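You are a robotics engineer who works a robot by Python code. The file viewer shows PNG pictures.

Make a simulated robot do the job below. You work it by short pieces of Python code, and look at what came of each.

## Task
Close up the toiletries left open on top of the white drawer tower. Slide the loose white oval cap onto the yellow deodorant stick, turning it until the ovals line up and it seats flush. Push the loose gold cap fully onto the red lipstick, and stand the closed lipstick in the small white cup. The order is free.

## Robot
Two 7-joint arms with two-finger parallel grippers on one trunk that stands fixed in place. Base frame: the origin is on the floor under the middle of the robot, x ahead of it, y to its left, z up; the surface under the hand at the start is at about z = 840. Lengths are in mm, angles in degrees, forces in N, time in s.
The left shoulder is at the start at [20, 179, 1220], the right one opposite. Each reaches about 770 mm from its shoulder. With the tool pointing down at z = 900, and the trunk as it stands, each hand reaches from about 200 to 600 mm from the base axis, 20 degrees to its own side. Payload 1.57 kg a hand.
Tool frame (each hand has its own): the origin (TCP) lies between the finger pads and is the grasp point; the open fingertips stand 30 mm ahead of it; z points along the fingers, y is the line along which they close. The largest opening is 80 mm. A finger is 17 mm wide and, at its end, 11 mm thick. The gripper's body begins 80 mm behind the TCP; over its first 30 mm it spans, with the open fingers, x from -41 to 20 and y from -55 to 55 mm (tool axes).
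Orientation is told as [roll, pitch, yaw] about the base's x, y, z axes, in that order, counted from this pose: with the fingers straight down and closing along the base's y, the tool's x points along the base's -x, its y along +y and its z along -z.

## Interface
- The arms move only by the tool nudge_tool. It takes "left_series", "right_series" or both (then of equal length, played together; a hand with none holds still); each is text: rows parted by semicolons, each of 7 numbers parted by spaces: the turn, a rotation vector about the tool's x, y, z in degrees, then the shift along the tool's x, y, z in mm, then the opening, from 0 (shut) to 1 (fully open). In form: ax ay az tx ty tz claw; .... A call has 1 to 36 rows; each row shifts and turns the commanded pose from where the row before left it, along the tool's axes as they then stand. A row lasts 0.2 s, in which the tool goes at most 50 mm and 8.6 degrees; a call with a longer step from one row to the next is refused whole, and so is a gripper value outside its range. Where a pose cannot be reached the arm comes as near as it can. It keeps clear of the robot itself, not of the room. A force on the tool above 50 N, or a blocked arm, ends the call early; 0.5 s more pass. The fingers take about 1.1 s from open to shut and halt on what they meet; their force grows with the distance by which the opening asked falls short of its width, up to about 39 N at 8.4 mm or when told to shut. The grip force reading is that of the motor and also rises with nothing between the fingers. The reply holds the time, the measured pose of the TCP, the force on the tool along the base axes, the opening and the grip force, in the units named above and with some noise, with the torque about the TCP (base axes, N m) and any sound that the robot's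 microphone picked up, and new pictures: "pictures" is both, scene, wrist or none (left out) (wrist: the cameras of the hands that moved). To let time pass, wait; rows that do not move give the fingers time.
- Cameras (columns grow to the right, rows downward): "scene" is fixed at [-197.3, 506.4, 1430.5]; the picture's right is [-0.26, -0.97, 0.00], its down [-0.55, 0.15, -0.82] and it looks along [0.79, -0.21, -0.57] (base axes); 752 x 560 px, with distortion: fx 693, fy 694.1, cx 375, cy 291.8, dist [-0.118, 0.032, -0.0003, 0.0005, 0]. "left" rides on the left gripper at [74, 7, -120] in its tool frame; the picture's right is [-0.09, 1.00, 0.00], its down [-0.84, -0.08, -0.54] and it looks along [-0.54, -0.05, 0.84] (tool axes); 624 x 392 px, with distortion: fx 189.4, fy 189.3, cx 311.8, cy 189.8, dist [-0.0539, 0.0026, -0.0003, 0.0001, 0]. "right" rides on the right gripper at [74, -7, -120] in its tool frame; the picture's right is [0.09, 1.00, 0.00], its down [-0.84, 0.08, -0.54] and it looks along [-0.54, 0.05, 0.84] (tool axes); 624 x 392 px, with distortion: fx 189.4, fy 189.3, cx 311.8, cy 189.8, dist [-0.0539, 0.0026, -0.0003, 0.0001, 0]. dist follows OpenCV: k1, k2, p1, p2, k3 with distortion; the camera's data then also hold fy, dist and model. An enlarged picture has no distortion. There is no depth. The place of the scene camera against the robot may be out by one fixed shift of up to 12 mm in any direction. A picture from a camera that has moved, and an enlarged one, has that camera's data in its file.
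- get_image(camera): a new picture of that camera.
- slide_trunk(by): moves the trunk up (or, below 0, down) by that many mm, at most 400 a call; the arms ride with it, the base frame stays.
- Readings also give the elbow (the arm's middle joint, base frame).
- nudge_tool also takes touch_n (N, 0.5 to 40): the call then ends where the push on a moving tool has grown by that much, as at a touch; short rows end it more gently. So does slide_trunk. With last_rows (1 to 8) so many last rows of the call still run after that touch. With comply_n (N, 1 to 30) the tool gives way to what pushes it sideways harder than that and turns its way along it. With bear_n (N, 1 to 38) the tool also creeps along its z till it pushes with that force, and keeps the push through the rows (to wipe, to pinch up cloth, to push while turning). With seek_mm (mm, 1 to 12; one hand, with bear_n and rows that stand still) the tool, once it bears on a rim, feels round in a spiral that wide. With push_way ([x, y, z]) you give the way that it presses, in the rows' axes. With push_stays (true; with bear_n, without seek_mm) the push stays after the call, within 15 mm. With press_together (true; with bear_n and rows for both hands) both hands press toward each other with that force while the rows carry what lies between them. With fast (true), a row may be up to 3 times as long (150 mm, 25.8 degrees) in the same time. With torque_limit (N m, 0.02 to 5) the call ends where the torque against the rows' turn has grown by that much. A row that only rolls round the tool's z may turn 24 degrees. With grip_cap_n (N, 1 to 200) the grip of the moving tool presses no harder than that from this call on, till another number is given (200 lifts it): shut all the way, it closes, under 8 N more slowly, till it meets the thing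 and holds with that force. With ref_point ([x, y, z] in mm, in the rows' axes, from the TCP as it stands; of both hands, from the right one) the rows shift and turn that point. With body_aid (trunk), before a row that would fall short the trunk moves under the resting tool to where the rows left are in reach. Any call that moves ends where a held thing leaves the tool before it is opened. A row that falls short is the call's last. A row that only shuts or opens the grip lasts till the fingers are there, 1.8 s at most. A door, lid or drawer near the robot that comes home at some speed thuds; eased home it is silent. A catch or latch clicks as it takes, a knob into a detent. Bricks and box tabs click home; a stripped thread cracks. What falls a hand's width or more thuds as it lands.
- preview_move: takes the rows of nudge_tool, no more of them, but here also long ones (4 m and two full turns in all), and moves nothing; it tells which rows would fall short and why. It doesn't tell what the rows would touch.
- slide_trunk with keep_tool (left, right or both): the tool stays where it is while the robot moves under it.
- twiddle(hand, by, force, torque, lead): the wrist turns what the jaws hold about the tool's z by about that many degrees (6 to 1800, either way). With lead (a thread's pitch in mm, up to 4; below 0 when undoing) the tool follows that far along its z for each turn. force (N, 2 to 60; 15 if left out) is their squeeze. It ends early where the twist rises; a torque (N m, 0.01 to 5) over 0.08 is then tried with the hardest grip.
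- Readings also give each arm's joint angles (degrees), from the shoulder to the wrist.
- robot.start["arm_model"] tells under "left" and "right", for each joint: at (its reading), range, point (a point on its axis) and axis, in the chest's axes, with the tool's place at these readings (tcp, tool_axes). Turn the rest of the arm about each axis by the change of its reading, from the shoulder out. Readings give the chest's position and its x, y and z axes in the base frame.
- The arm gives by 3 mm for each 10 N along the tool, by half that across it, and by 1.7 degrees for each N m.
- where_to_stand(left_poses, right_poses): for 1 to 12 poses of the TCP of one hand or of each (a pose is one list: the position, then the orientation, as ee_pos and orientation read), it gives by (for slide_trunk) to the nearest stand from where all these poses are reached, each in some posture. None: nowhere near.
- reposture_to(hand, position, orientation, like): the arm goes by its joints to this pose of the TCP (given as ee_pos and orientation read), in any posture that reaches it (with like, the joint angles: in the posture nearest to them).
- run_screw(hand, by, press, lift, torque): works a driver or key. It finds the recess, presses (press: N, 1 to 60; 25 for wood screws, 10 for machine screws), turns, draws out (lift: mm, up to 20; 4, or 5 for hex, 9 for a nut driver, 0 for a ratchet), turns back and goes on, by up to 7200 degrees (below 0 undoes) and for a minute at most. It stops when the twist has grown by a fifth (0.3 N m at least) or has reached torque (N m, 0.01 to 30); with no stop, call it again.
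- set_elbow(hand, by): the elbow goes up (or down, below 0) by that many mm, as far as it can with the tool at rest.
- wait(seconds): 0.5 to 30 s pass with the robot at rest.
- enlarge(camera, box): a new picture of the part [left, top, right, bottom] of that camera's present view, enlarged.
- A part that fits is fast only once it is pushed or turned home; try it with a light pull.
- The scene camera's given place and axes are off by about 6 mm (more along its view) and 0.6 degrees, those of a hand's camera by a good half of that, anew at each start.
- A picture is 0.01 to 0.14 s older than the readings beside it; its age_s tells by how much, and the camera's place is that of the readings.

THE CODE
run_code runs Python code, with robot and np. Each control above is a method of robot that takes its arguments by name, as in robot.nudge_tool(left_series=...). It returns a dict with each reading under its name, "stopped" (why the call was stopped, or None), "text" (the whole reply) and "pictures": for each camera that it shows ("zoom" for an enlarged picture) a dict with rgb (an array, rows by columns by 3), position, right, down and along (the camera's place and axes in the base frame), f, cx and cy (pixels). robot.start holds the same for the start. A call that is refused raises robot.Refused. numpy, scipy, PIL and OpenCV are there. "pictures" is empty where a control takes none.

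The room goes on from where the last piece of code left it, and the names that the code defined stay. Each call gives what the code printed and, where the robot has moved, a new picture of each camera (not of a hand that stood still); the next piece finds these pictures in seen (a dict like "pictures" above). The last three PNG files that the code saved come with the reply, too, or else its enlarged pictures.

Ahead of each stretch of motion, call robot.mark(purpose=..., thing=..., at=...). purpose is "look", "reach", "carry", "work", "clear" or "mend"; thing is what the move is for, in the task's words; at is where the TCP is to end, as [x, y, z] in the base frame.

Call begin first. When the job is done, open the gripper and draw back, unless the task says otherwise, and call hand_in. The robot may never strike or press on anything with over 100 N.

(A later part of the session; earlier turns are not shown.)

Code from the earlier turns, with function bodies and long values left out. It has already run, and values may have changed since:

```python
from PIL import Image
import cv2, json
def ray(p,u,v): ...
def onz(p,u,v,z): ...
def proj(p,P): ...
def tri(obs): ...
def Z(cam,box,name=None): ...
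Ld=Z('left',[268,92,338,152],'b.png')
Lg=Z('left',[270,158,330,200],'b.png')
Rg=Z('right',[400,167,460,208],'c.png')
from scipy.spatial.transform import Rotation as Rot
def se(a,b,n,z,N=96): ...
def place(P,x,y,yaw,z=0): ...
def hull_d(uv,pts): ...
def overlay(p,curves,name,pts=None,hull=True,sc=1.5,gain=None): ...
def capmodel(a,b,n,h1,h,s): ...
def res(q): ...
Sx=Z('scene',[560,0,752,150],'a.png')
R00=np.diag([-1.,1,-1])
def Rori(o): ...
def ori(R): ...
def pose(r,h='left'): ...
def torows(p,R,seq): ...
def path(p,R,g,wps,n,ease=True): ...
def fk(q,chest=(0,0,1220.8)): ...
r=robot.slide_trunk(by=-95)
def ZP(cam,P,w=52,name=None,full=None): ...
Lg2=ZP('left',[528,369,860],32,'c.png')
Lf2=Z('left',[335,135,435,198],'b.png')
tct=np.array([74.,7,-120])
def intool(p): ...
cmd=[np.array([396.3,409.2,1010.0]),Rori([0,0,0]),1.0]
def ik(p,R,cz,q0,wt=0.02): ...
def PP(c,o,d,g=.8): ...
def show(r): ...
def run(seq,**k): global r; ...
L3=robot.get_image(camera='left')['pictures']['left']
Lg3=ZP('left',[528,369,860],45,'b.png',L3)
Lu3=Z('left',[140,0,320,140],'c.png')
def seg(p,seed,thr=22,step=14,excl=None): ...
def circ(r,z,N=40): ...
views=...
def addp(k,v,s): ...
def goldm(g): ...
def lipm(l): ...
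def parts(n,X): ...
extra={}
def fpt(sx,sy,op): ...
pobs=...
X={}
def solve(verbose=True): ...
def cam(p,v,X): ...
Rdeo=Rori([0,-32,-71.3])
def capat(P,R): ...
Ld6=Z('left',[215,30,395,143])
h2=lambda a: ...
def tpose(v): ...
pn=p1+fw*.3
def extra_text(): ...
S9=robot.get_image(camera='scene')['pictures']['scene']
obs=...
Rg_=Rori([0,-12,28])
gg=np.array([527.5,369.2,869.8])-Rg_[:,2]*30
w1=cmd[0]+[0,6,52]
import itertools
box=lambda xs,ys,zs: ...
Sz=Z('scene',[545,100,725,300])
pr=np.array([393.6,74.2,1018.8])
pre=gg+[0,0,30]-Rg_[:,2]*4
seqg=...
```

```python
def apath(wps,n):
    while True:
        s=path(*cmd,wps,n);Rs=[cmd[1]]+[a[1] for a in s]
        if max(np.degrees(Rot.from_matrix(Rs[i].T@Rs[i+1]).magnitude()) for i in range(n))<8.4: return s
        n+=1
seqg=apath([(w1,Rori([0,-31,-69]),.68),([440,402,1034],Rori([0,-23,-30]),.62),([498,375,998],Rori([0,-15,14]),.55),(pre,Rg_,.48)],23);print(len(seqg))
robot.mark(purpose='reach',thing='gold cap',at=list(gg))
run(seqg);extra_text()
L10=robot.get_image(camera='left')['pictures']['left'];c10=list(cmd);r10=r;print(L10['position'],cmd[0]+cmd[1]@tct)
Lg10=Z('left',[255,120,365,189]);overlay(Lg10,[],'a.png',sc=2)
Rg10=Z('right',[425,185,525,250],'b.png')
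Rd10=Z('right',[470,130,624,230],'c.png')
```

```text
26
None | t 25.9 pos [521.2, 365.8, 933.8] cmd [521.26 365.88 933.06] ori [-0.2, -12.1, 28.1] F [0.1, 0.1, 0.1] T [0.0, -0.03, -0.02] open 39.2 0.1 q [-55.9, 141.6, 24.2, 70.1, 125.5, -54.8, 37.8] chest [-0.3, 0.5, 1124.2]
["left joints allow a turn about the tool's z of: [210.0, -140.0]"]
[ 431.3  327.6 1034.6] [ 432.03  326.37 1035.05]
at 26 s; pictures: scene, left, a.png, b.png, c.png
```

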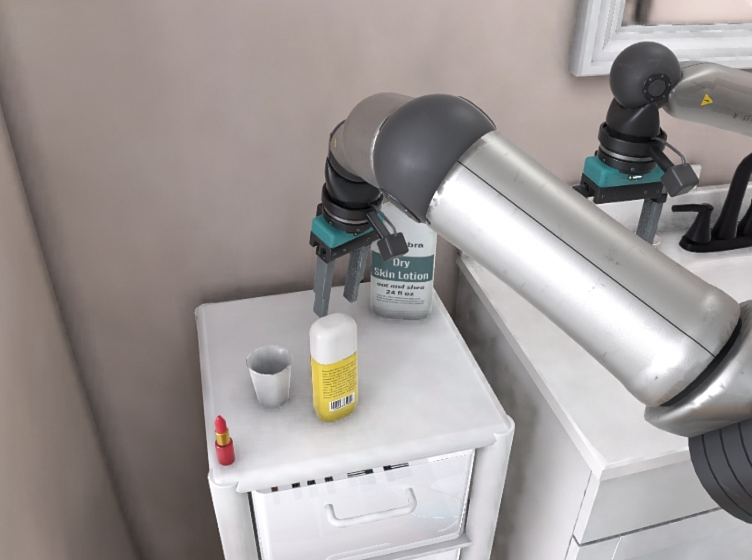

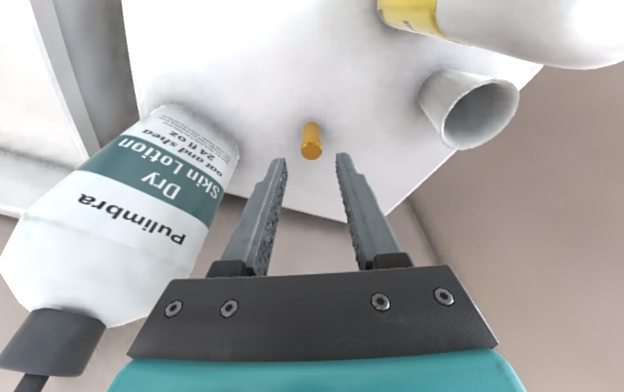

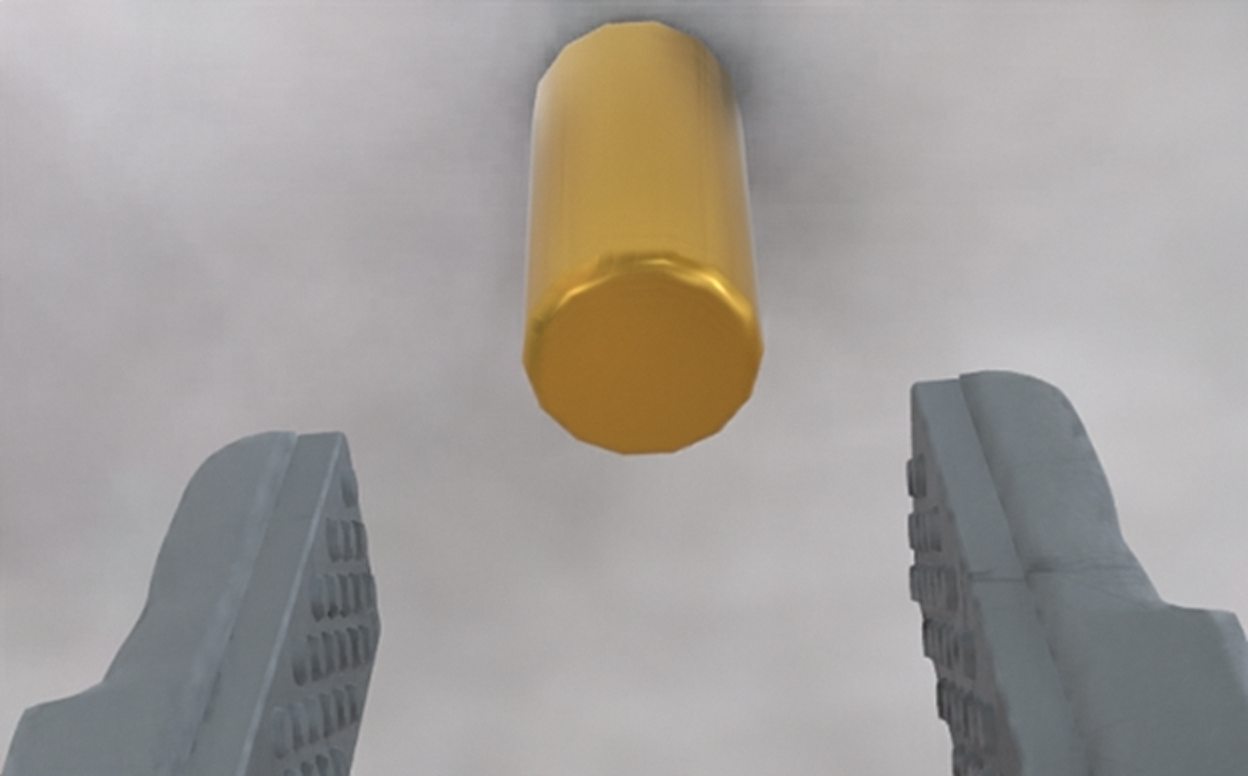

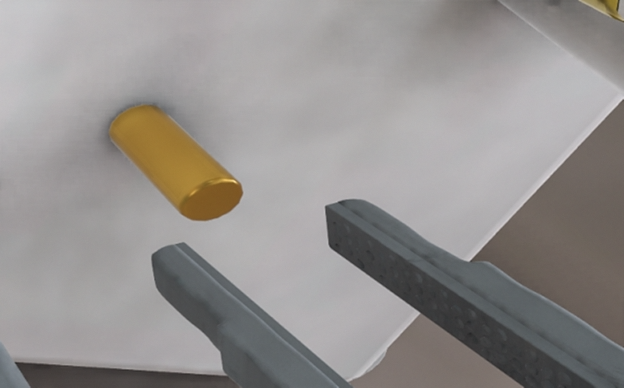

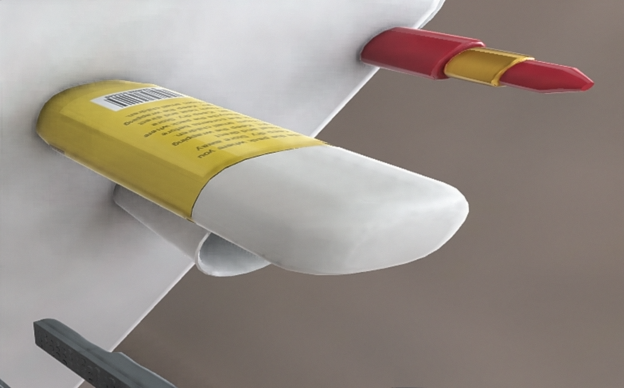

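```python
obs=[o for o in obs if o[2]!='gold']
obs+=[(Lg,'L0','gold',[(251,238),(256,258),(275,273),(298,277),(320,271),(335,255),(340,232),(258,190),(343,190),(265,145),(275,128),(300,119),(325,123),(342,140)]),
(Lg2,'L2','gold',[(252,275),(260,298),(280,313),(308,318),(335,315),(357,298),(368,272),(262,200),(373,200),(273,125),(285,105),(312,94),(342,96),(366,111),(377,135)]),
(Lg3,'L3','gold',[(177,278),(190,298),(230,318),(275,327),(310,325),(329,313),(358,200),(385,95),(375,77),(345,57),(300,42),(265,43),(248,55),(212,165)]),
(Rg,'R0','gold',[(231,160),(237,142),(255,126),(280,120),(302,127),(350,170),(392,212),(397,230),(385,253),(362,267),(335,270),(316,261),(270,213)]),
(Ld6,'L6','gold',h2([(1108,480),(1115,452),(1140,430),(1168,423),(1195,432),(1222,500),(1246,572),(1238,603),(1212,625),(1180,633),(1155,626),(1128,550)])),
(Rg10,'R2','gold',[(109,130),(117,114),(135,105),(155,106),(200,146),(239,181),(242,193),(232,209),(212,220),(190,219),(145,172)])]
views['L10']=('L',np.array([521.0,366.3,933.1]),Rori([-.15,-12.07,28.05]));addp('vL10',np.zeros(6),[.06]*3+[.5]*3)
obs+=[(Lg10,'L10','gold',h2([(523,360),(538,404),(575,438),(625,454),(675,453),(720,432),(752,395),(764,348),(753,230),(742,120),(725,68),(695,37),(655,21),(605,24),(565,46),(539,82),(529,200)]))]
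pobs+=[(Lg10,'T',fpt(1,-1,38.8),h2((344,433))),(Lg10,'T',fpt(-1,-1,38.8),h2((380,632))),(Lg10,'T',fpt(1,1,38.8),h2((912,383)))]
def wpt(v,fn):
    def g(Y):
        e=Y['v'+v];return views[v][1]+e[3:]+Rot.from_rotvec(e[:3],degrees=True).as_matrix()@views[v][2]@np.array(fn(Y))
    return g
pobs+=[(Rg10,'R2',wpt('L10',fpt(1,1,38.8)),(326,206)),(Rg10,'R2',wpt('L10',fpt(-1,1,38.8)),(329,247))]
solve()
p10,R10=tpose('L10');print(p10,p10-cmd[0])
```

```text
mL [ 0.01  0.08 -0.09 -6.88 -0.28  7.6 ] +- [0.07 0.08 0.08 0.34 0.24 0.62]
mR [ 0.19 -0.2   0.17 -2.55 -0.94  0.9 ] +- [0.11 0.09 0.11 1.08 1.06 1.14]
mS [-0.6   0.18  0.27  2.07  2.52  3.81] +- [0.11 0.09 0.11 3.76 1.55 3.27]
vL0 [-0.01  0.01  0.02  0.12  0.19 -0.46] +- [0.04 0.04 0.03 0.32 0.33 0.45]
vL2 [ 0.01  0.   -0.01 -0.17  0.35  0.31] +- [0.04 0.04 0.03 0.28 0.29 0.34]
vL3 [-0.   -0.    0.    0.26 -0.33 -0.03] +- [0.04 0.04 0.04 0.34 0.32 0.32]
vR0 [-0.01  0.01  0.02 -0.2  -0.05 -0.24] +- [0.04 0.04 0.04 0.44 0.42 0.45]
vR2 [ 0.01 -0.01 -0.01  0.17  0.02  0.24] +- [0.04 0.04 0.04 0.43 0.42 0.45]
z0 [840.51] +- [0.59]
gold [527.23 369.77   9.85  41.82] +- [0.41 0.34 0.06 0.22]
lip [353.03 530.97   9.42  29.52   7.16  46.3    5.75  59.14   1.88  67.66] +- [0.42 0.39 0.06 0.46 0.09 0.44]
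cup [442.19 465.8   27.35  59.5   19.19] +- [0.38 0.28 0.1  0.3  0.2 ]
cap [536.91 499.69  -0.81  25.93  17.98   2.98  30.62  42.61   0.55] +- [0.47 0.33 0.46 0.21 0.11 0.08]
deo [402.26 395.82 -71.48  26.18  18.53   3.    90.15  20.94  14.24] +- [0.35 0.29 0.44 0.13 0.13 0.07]
fin [ 8.15  1.22 30.04] +- [0.08 0.15 0.59]
fL [0.21] +- [0.2]
fR [0.68] +- [0.29]
fS [0.42] +- [0.64]
vL5 [ 0.   -0.    0.    0.11  0.08 -0.05] +- [0.06 0.06 0.06 0.38 0.34 0.35]
vL6 [-0.01 -0.02  0.   -0.25  0.28  0.38] +- [0.06 0.06 0.06 0.32 0.44 0.44]
hcap [11.09  0.05 36.11  0.09  0.    0.01] +- [0.48 0.24 0.83 0.51 0.84 0.73]
floor [16.75  2.1 ] +- [0.32 0.8 ]
vL10 [-0.01  0.   -0.   -0.07 -0.67 -0.19] +- [0.06 0.06 0.06 0.33 0.4  0.38]
[('S', 'lip', 1.6), ('L0', 'lip', 2.5), ('R0', 'lip', 1.1), ('L2', 'lip', 2.7), ('R2', 'lip', 1.6), ('S', 'cap', 0.7), ('R0', 'cap', 0.8), ('L0', 'cap', 0.6), ('L3', 'cap', 0.6), ('S', 'sh', 2.2), ('S', 'nk', 1.1), ('L0', 'sh', 1.0), ('L0', 'nk', 2.5), ('R0', 'sh', 1.2), ('R0', 'nk', 1.6), ('L2', 'sh', 0.9), ('L2', 'nk', 1.2), ('S', 'rim', 0.9), ('L3', 'rim', 1.2), ('L3', 'cup', 1.0), ('L2', 'rim', 2.6), ('L2', 'cup', 1.1), ('L5', 'cap', 0.5), ('L6', 'sh', 1.2), ('L6', 'nk', 1.0), ('L6', 'rim', 0.6), ('T', 'hcap', 0.4), ('L3', 'floor', 1.0), ('L2', 'floor', 2.1), ('L0', 'floor', 0.5), ('L0', 'gold', 0.5), ('L2', 'gold', 0.8), ('L3', 'gold', 0.7), ('R0', 'gold', 0.7), ('L6', 'gold', 0.6), ('R2', 'gold', 1.1), ('L10', 'gold', 0.5)]
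[-0.37  0.25  0.17 -0.82 -0.61  1.1   0.42 -0.77  0.5   1.13 -0.39  0.33
  0.1  -0.86  0.49  0.56  0.45  0.24  1.38 -0.89  0.5   1.06 -1.59 -0.45
  0.55  0.69 -0.66  0.13 -0.81 -0.84  0.15  0.69 -0.68 -0.83  0.59 -0.15]
[520.93 365.63 932.91] [-0.33 -0.26 -0.15]
at 26 s; pictures: none, as the robot has not moved
```

```python
fg=np.array([np.cos(np.radians(28)),np.sin(np.radians(28)),0])
gg=np.array([527.5,369.9,869.4])+fg*1.2-Rg_[:,2]*30
robot.mark(purpose='reach',thing='gold cap',at=list(gg))
run(path(*cmd,[(gg,Rg_,.40)],5))
L11=robot.get_image(camera='left')['pictures']['left'];r11=r;print(L11['position'],cmd[0]+cmd[1]@tct)
Lg11=Z('left',[255,130,365,199]);overlay(Lg11,[],'a.png',sc=1)
if r['stopped'] is None and np.linalg.norm(np.array(r['left_ee_pos'])-gg)<3 and np.linalg.norm(r['left_ft_force'])<2.5:
    run([(gg,Rg_,0)],grip_cap_n=30)
L12=robot.get_image(camera='left')['pictures']['left'];r12=r;print(L12['position'])
Lg12=Z('left',[255,130,365,199]);overlay(Lg12,[],'b.png',sc=2)
Rg12=Z('right',[425,185,525,250],'c.png')
```

```text
None | t 27.2 pos [522.7, 370.0, 898.5] cmd [523.05 367.54 898.74] ori [-0.2, -12.1, 28.1] F [0.8, 0.2, 0.2] T [0.03, 0.01, 0.02] open 33.0 0.0 q [-60.6, 141.5, 24.6, 69.1, 124.7, -51.1, 38.0] chest [-0.3, 0.5, 1124.2]
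[ 434.4  329.3 1000. ] [ 433.83  328.02 1000.74]
None | t 28.2 pos [522.2, 367.7, 898.6] cmd [523.05 367.54 898.74] ori [-0.2, -12.1, 28.1] F [-0.1, -0.4, -0.4] T [0.01, -0.03, 0.02] open 19.6 25.8 q [-60.5, 141.6, 24.5, 69.3, 124.6, -51.0, 38.3] chest [-0.3, 0.5, 1124.2]
[ 433.1  329.  1000.7]
at 28 s; pictures: scene, left, a.png, b.png, c.png
```

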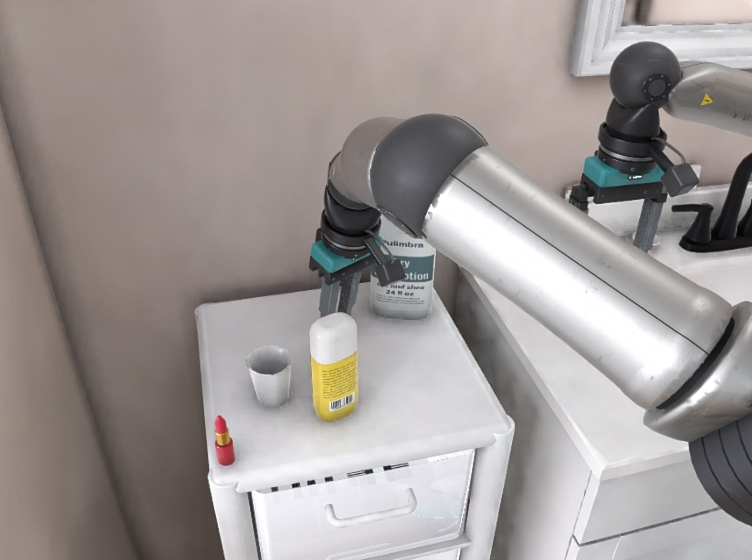

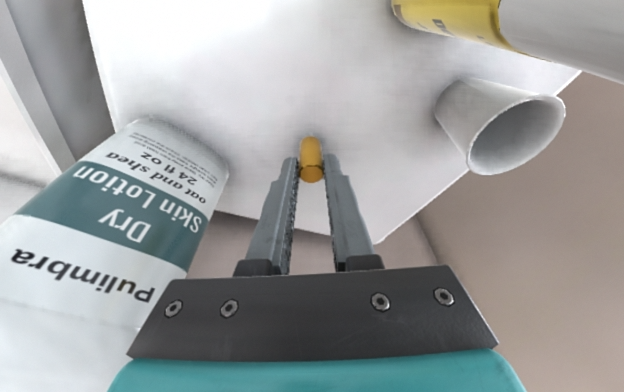

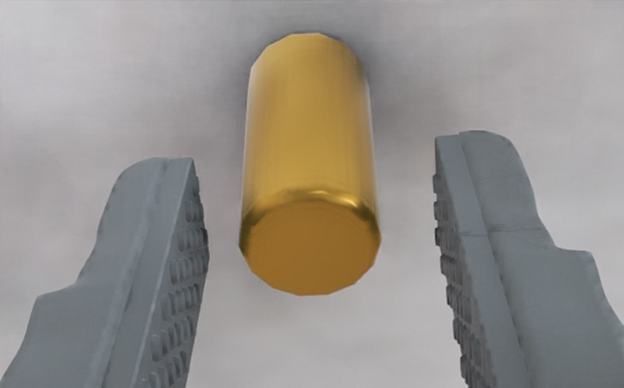

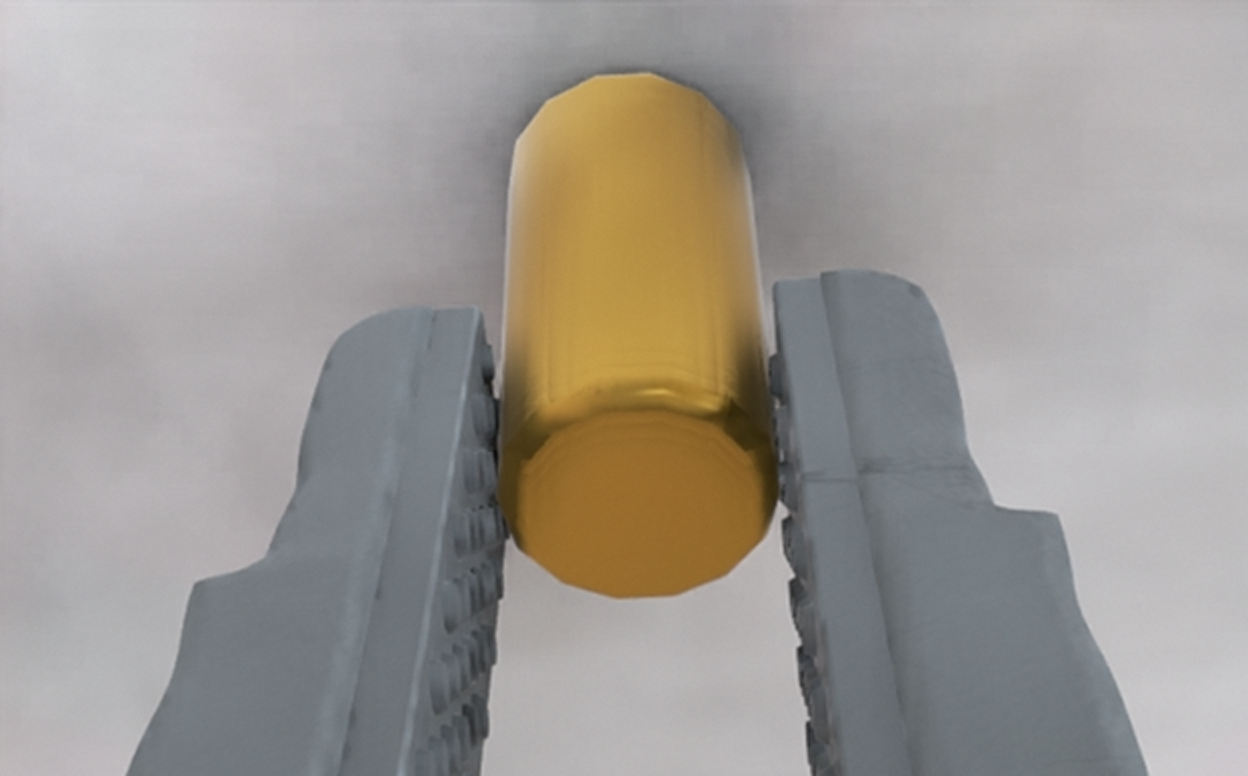

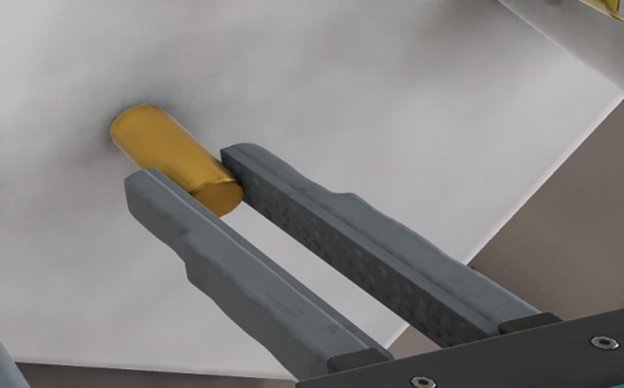

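```python
capb=Rg_.T@np.array([4.45,2.6,-58.0])
Rl_=Rori([0,-12,40])
def W(P,yaw): R=Rori([0,-12,yaw]);return (capat(P,R),R,0)
seq=apath([W([522,378,892],28.5),W([458,462,938],34),W([378,519,936],39),W([353.3,530.8,919],40)],19)
print(robot.preview_move(left_series=torows(cmd[0],cmd[1],seq))['text'])
robot.mark(purpose='carry',thing='gold cap',at=list(capat([353,531,870],Rl_)))
run(seq);extra_text()
L13=robot.get_image(camera='left')['pictures']['left'];r13=r;c13=list(cmd);print(L13['position'],cmd[0]+cmd[1]@tct)
Lg13=Z('left',[255,130,365,199]);overlay(Lg13,[],'a.png',sc=2)
Ll13=Z('left',[255,84,359,149]);overlay(Ll13,[],'b.png',sc=2)
Sl13=Z('scene',[160,370,290,470]);overlay(Sl13,[],'c.png',sc=2)
```

```text
every row is in reach
stopped in row 7 (left hand): the held thing left the tool; the commanded pose is now the measured one | t 30.1 pos [503.3, 395.5, 970.8] cmd [349.49 527.33 977.  ] ori [-0.3, -12.1, 29.9] F [0.5, -0.9, -0.3] T [0.03, -0.02, 0.02] open 0.0 4.2 q [-49.3, 137.4, 23.2, 71.1, 124.1, -60.3, 36.5] chest [-0.1, 0.4, 1124.2]
["left joints allow a turn about the tool's z of: [210.0, -140.0]", 'stopped in row 7 (left hand): the held thing left the tool; the commanded pose is now the measured one']
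[ 416.6  352.8 1072.5] [ 270.43  470.13 1078.99]
at 30 s; pictures: scene, left, a.png, b.png, c.png
```

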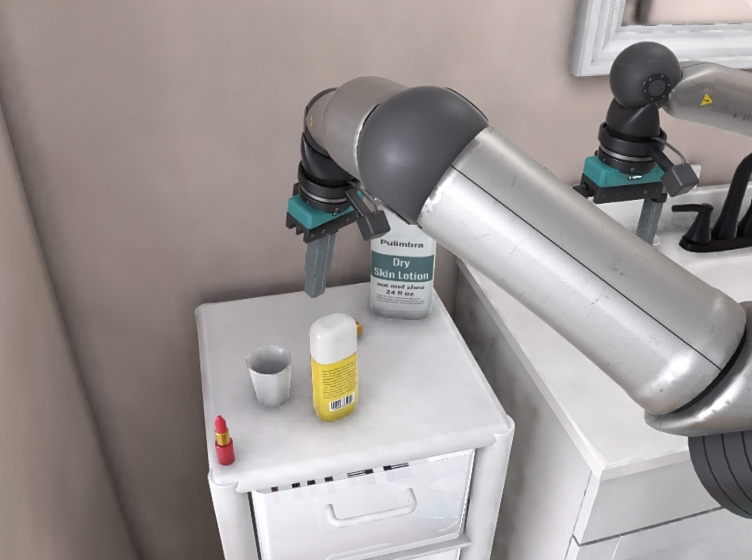

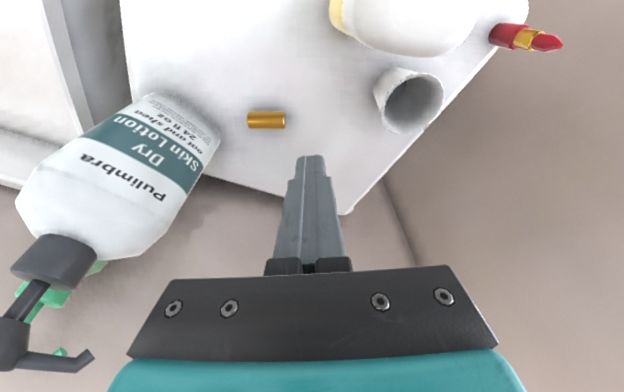

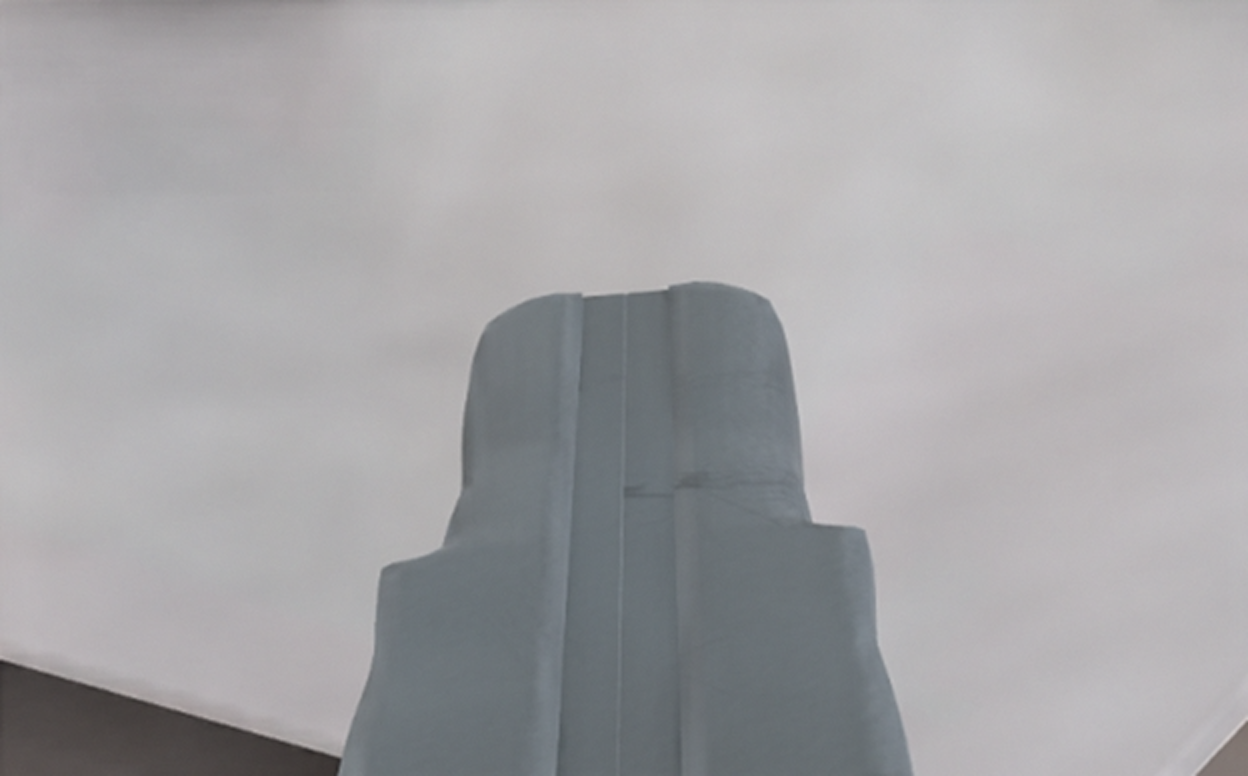

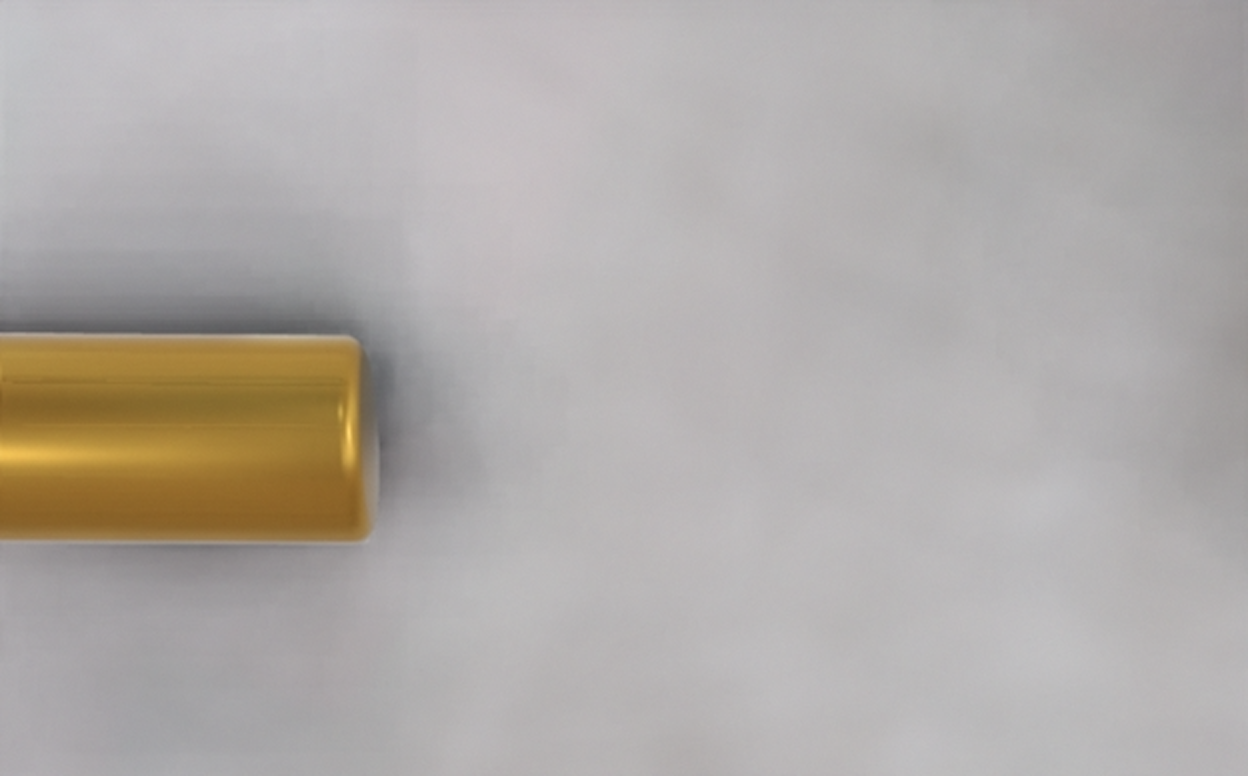

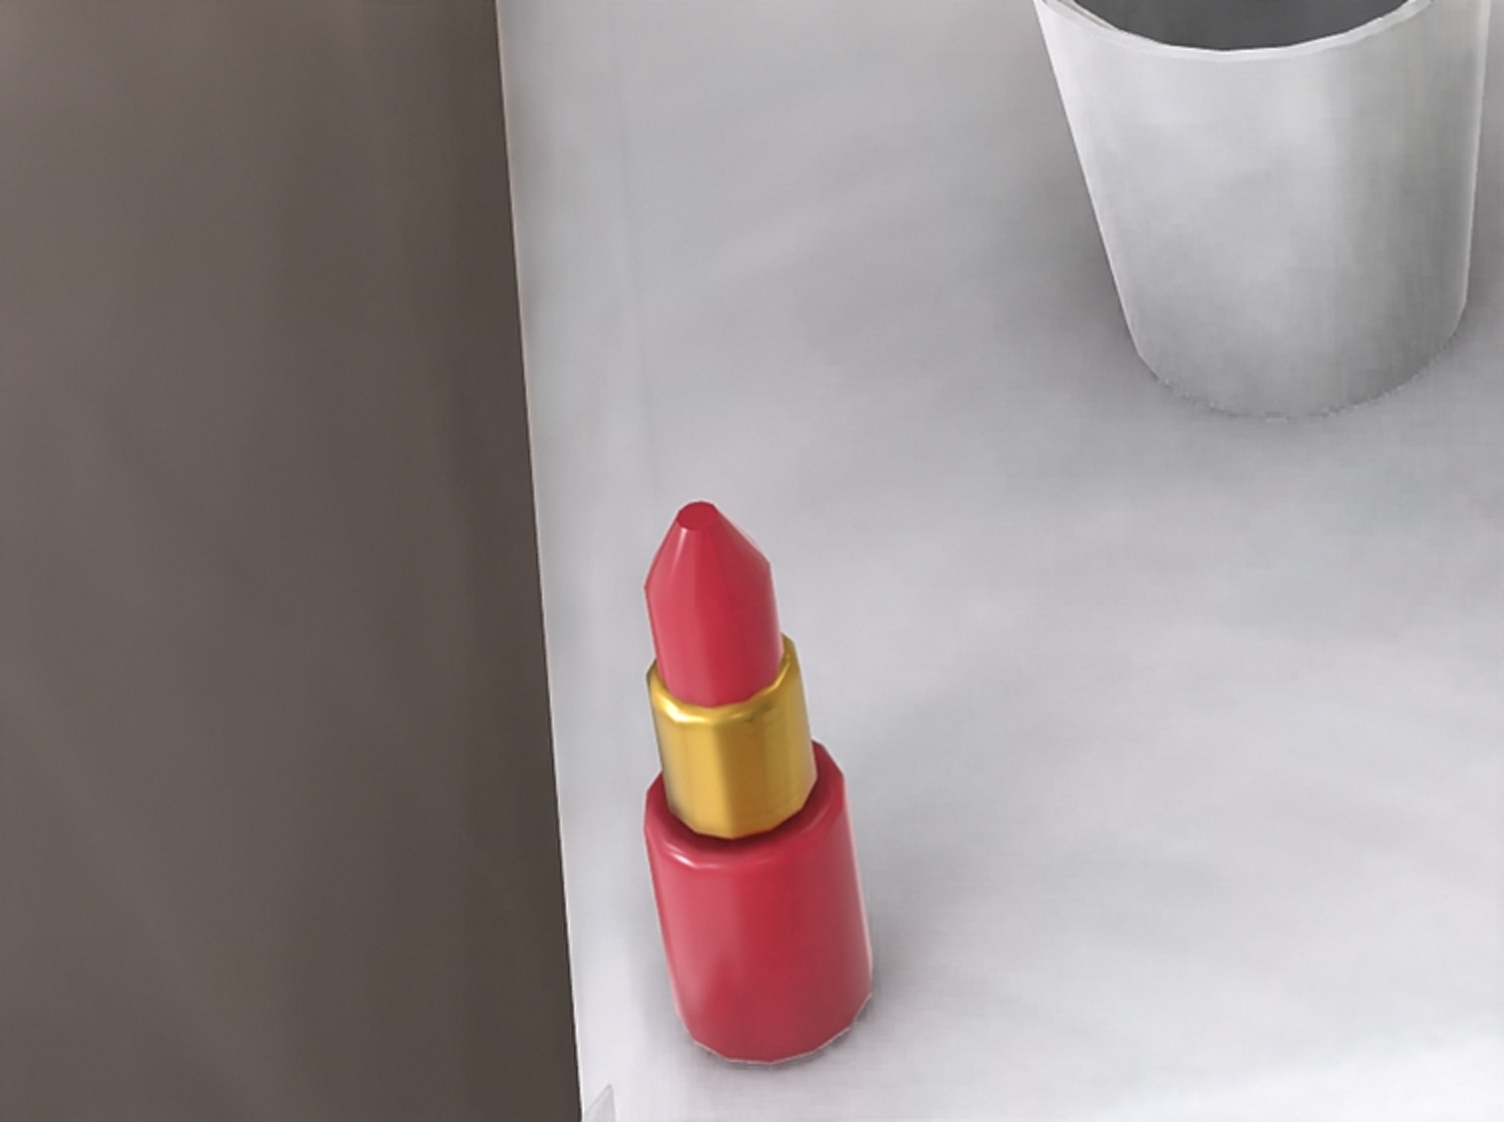

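```python
cmd[:]=[np.array([503.6,395.3,970.6]),Rori([-.3,-12.1,29.9]),0]
views['L13']=('L',cmd[0].copy(),cmd[1].copy());addp('vL13',np.zeros(6),[.08]*3+[.8]*3)
Lg13=Z('left',[220,90,316,150]);overlay(Lg13,[],'a.png',sc=2)
Rg13=Z('right',[410,185,490,240]);overlay(Rg13,[],'b.png',sc=2)
Sg13=Z('scene',[300,270,440,375],'c.png')
Ll13=Z('left',[475,5,579,70]);Lu13=Z('left',[355,62,465,140])
```

```text
at 30 s; pictures: a.png, b.png, c.png
```

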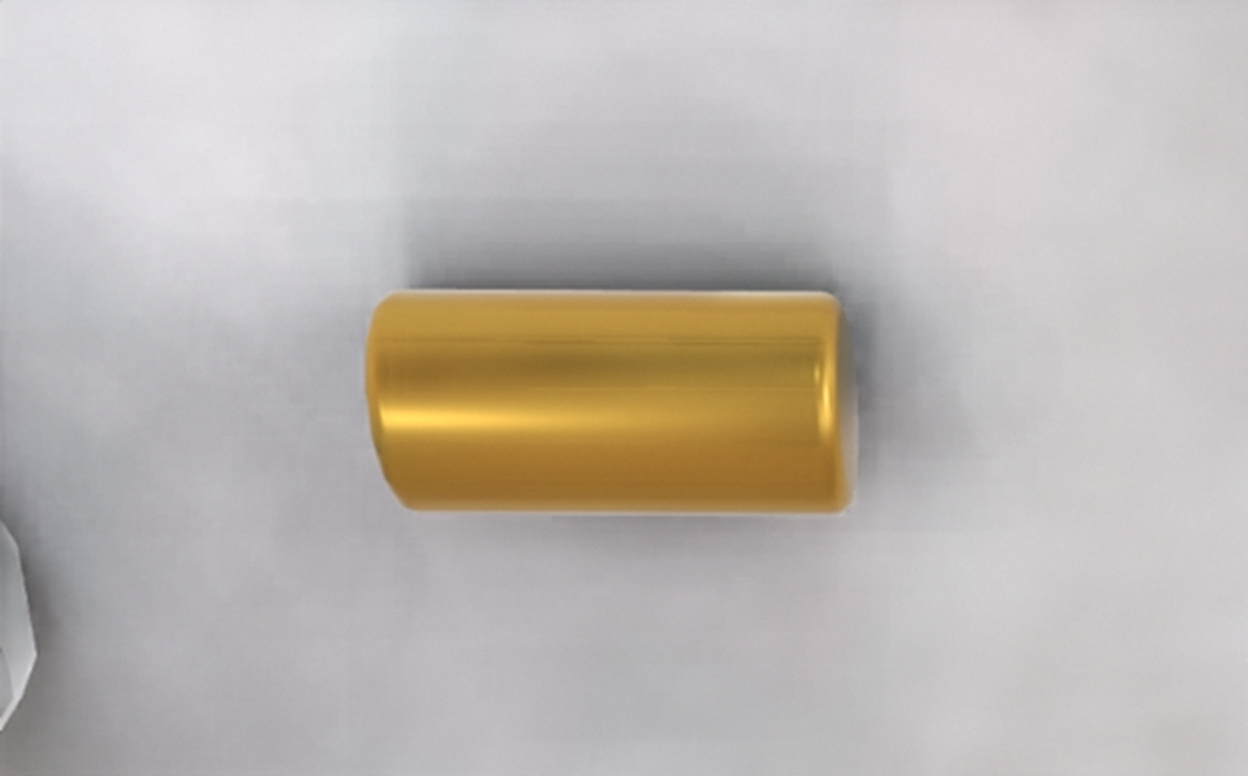

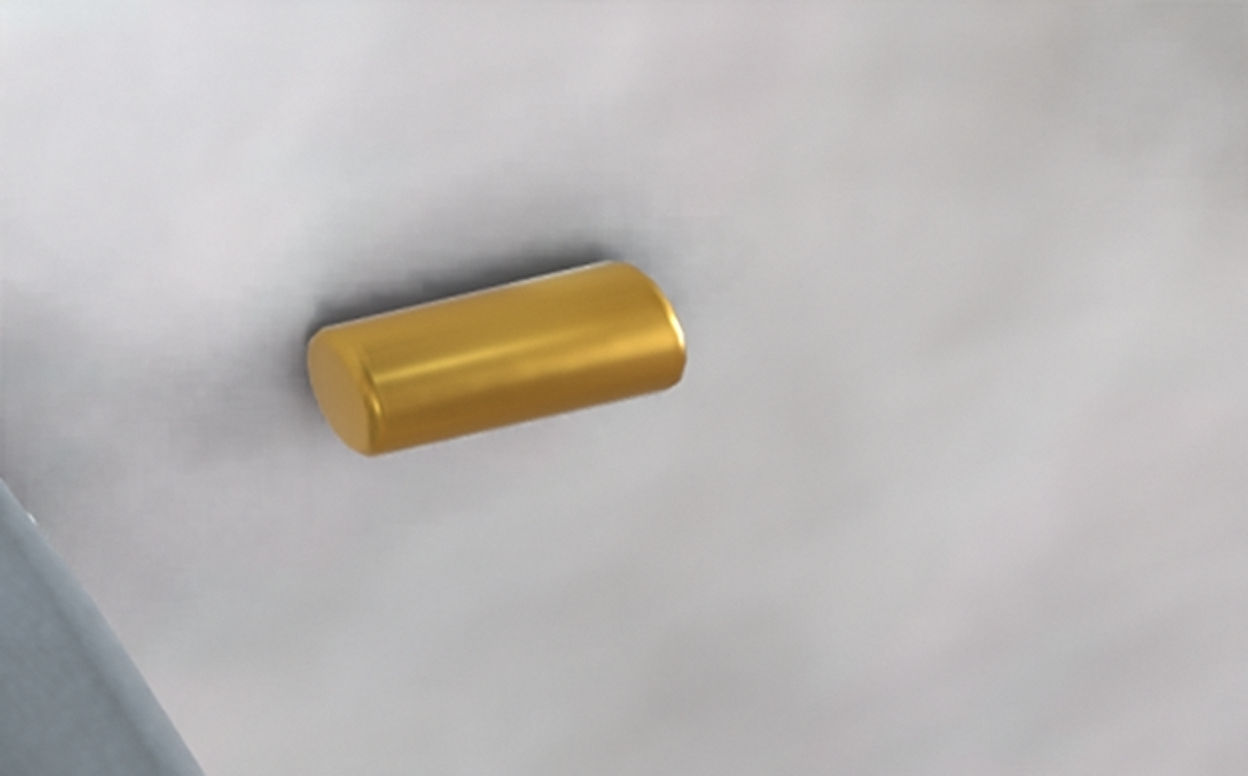

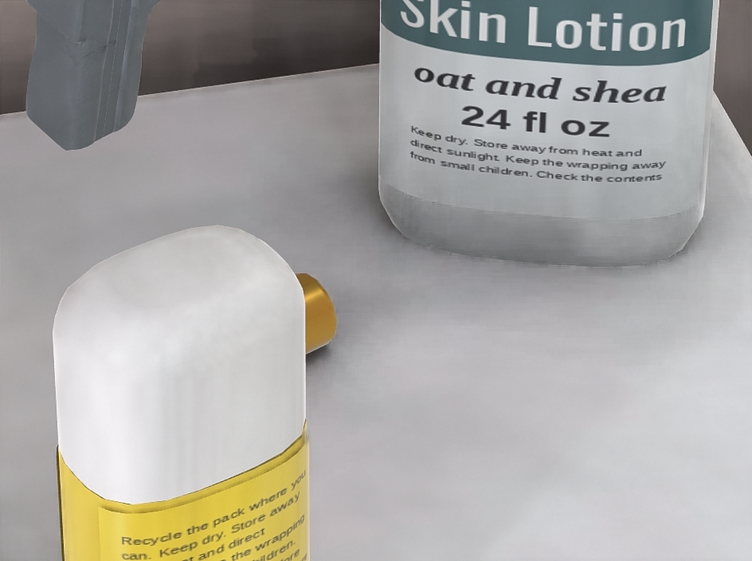

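```python
def crop(p,b,s):
    return cv2.resize(p['rgb'][b[1]:b[3],b[0]:b[2]],None,fx=s,fy=s,interpolation=cv2.INTER_LANCZOS4)
Image.fromarray(crop(Lg3,(160,20,410,345),4)).save('a.png')
Lz=Z('left',[240,103,296,138]);Rz=Z('right',[426,198,462,222])
print(Lz['f'],Lg13['f'],Rz['f'],Rg13['f'])
overlay(Lz,[],'b.png',sc=2);overlay(Rz,[],'c.png',sc=2)
cL=cam(Lg13,'L13',{**X,'vL13':np.zeros(6)});cR=cam(Rg13,'R2',X)
print(onz(cL,195,200,850.3),onz(cL,421,200,850.3),onz(cR,169,197,850.3),onz(cR,325,161,850.3))
```

```text
2014.4 1172.4 2179.5 1263.8
[541.59 333.05 850.3 ] [524.04 371.79 850.3 ] [541.17 332.74 850.3 ] [523.8  372.11 850.3 ]
at 30 s; pictures: a.png, b.png, c.png
```

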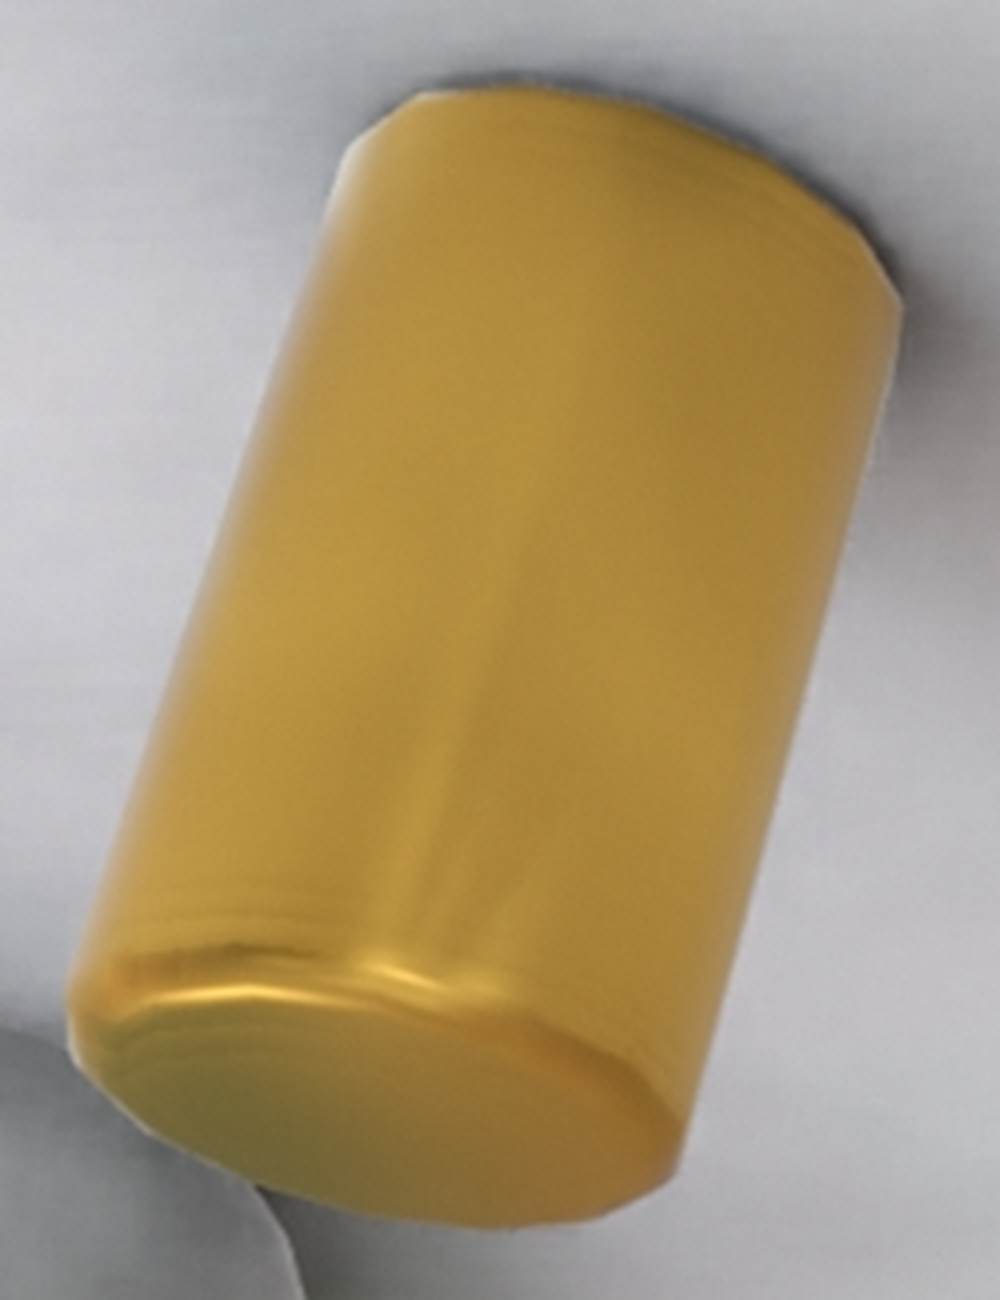

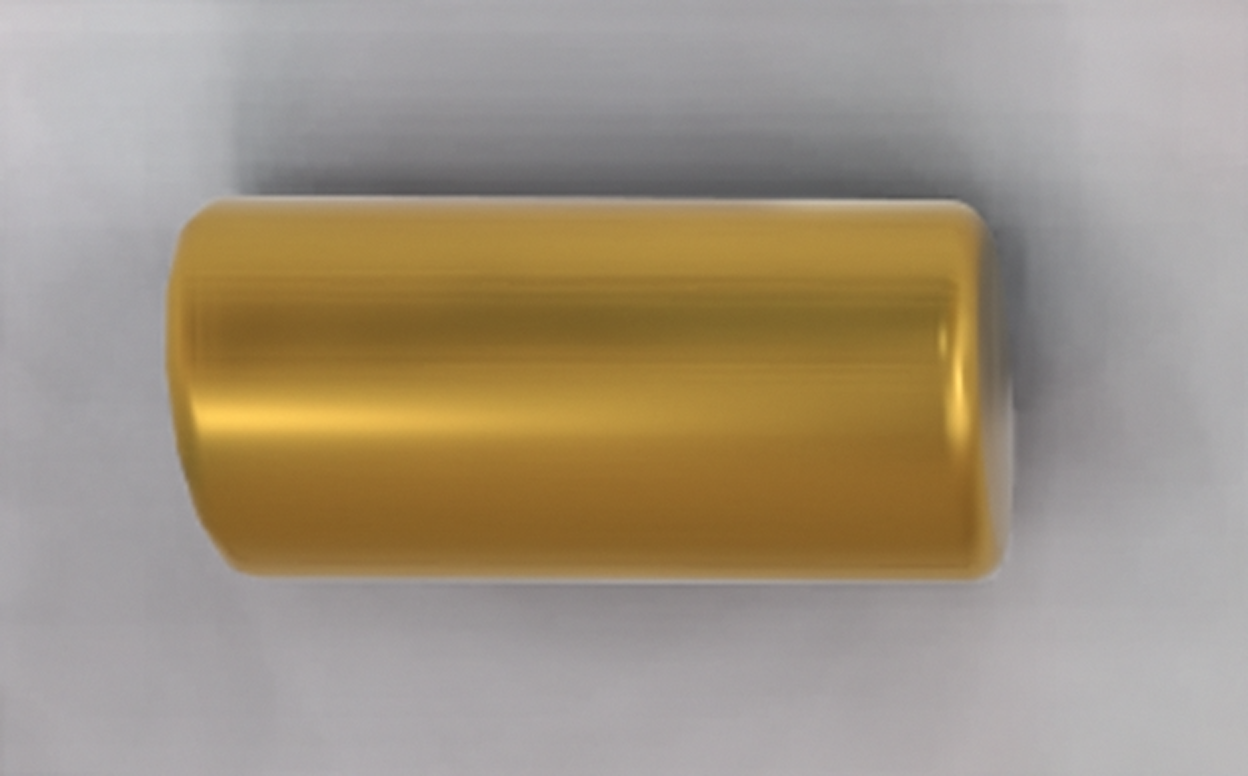

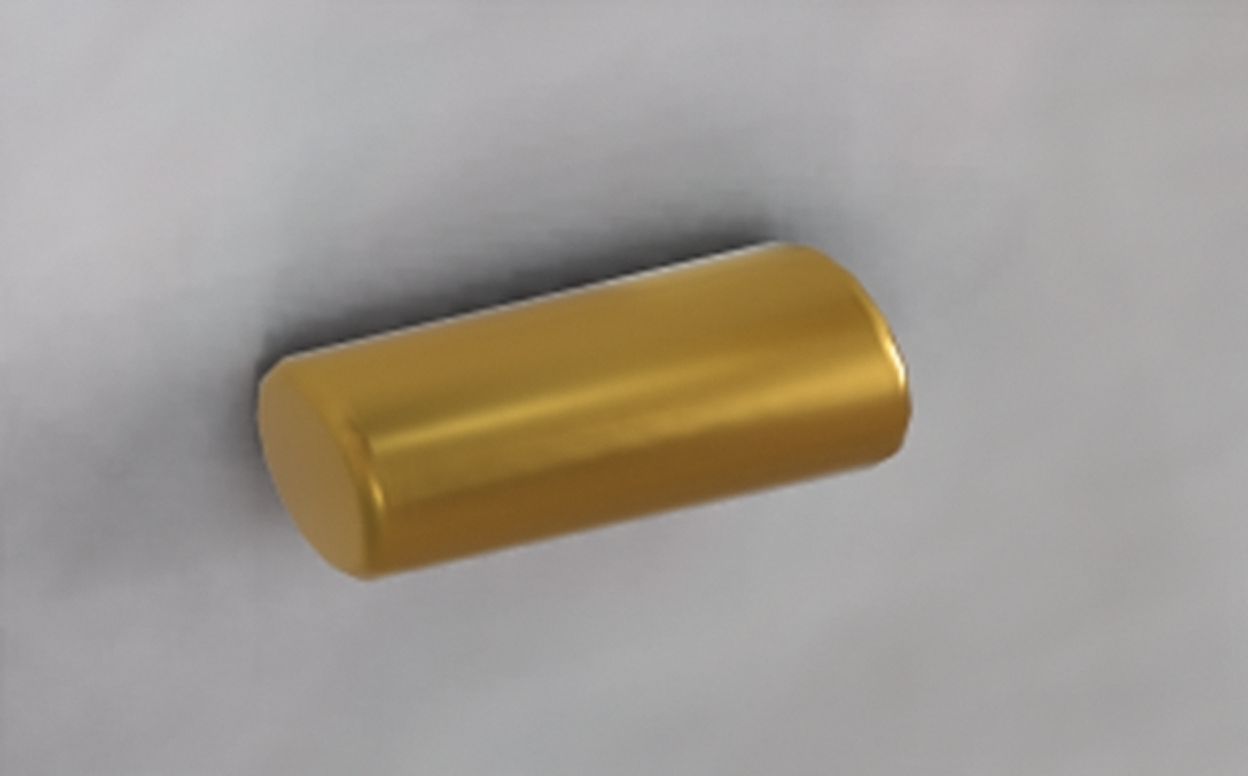

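```python
cc=np.array([532.65,352.45,850.4]);yawc=-65.9
def Rpick(lean,pitch=0): return Rori([lean,pitch,yawc])
print(Rpick(6))
qn=np.array(r13['left_joint angles']);qs=qn.copy();qs[6]=-60
for cz in (1124,1084,1044,1024):
    for lean in (0,2,4,6,8):
        R=Rpick(lean);q,e,m=ik(cc-R[:,2]*22,R,cz,qs);print(cz,lean,np.round(q),round(e,1),round(m,1))
for lean in (0,2,3,4,5,6,8):
    R=Rpick(lean);g=cc-R[:,2]*22
    print(lean,robot.preview_move(left_series=torows(cmd[0],cmd[1],[(g+[-10,0,70],R,.4),(g+[0,0,25],R,.4),(g,R,.4)]))['text'])
```

```text
[[-0.41  0.91  0.1 ]
 [ 0.91  0.41  0.04]
 [ 0.    0.1  -0.99]]
1124 0 [-76. 150.  28.  42. 142. -68. -71.] 0.0 -9.8
1124 2 [-73. 149.  28.  48. 139. -64. -68.] 0.0 -7.4
1124 4 [-71. 147.  28.  53. 136. -60. -66.] 0.0 -5.4
1124 6 [-70. 146.  28.  57. 133. -57. -63.] 0.0 -3.6
1124 8 [-68. 145.  28.  61. 130. -54. -59.] 0.0 -2.1
1084 0 [-72. 149.  32.  44. 138. -73. -70.] 0.0 -5.6
1084 2 [-69. 147.  32.  49. 135. -69. -67.] 0.0 -3.3
1084 4 [-67. 146.  32.  54. 132. -66. -64.] 0.0 -1.4
1084 6 [-66. 144.  32.  58. 129. -63. -61.] 0.0 0.4
1084 8 [-64. 143.  32.  62. 126. -60. -58.] 0.0 1.9
1044 0 [-69. 148.  37.  43. 134. -79. -69.] 0.0 -2.5
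1044 2 [-66. 146.  37.  48. 131. -75. -66.] 0.0 -0.3
1044 4 [-64. 144.  37.  53. 128. -72. -63.] 0.0 1.7
1044 6 [-63. 143.  36.  57. 126. -69. -60.] 0.0 3.4
1044 8 [-61. 142.  36.  62. 123. -67. -58.] 0.0 5.0
1024 0 [-67. 148.  39.  41. 132. -82. -69.] 0.0 -1.4
1024 2 [-65. 146.  39.  47. 129. -78. -66.] 0.0 0.9
1024 4 [-63. 144.  39.  52. 127. -75. -63.] 0.0 2.8
1024 6 [-61. 143.  39.  57. 124. -73. -60.] 0.0 4.4
1024 8 [-60. 141.  39.  61. 122. -70. -58.] 0.0 5.9
0 left hand would fall short: row 2, 3 (row 2: joint 1, 2 at its end (1 is at the shoulder); short by 35.0 mm and 0.0 degrees; another posture of the arm reaches the last pose; with body_aid the robot looks for a place from which the rows are in reach)
2 left hand would fall short: row 2, 3 (row 2: joint 1, 2 at its end (1 is at the shoulder); short by 22.0 mm and 0.0 degrees; another posture of the arm reaches the last pose; with body_aid the robot looks for a place from which the rows are in reach)
3 left hand would fall short: row 2, 3 (row 2: joint 1, 2 at its end (1 is at the shoulder); short by 13.0 mm and 0.0 degrees; another posture of the arm reaches the last pose; with body_aid the robot looks for a place from which the rows are in reach)
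4 left hand would fall short: row 2, 3 (row 2: joint 1, 2 at its end (1 is at the shoulder); short by 8.0 mm and 0.0 degrees; another posture of the arm reaches the last pose; with body_aid the robot looks for a place from which the rows are in reach)
5 left hand would fall short: row 3 (row 3: joint 1, 2 at its end (1 is at the shoulder); short by 25.0 mm and 0.0 degrees; another posture of the arm reaches the last pose; with body_aid the robot looks for a place from which the rows are in reach)
6 left hand would fall short: row 3 (row 3: joint 1, 2 at its end (1 is at the shoulder); short by 16.0 mm and 0.0 degrees; another posture of the arm reaches the last pose; with body_aid the robot looks for a place from which the rows are in reach)
8 every row is in reach
at 30 s; pictures: scene
```

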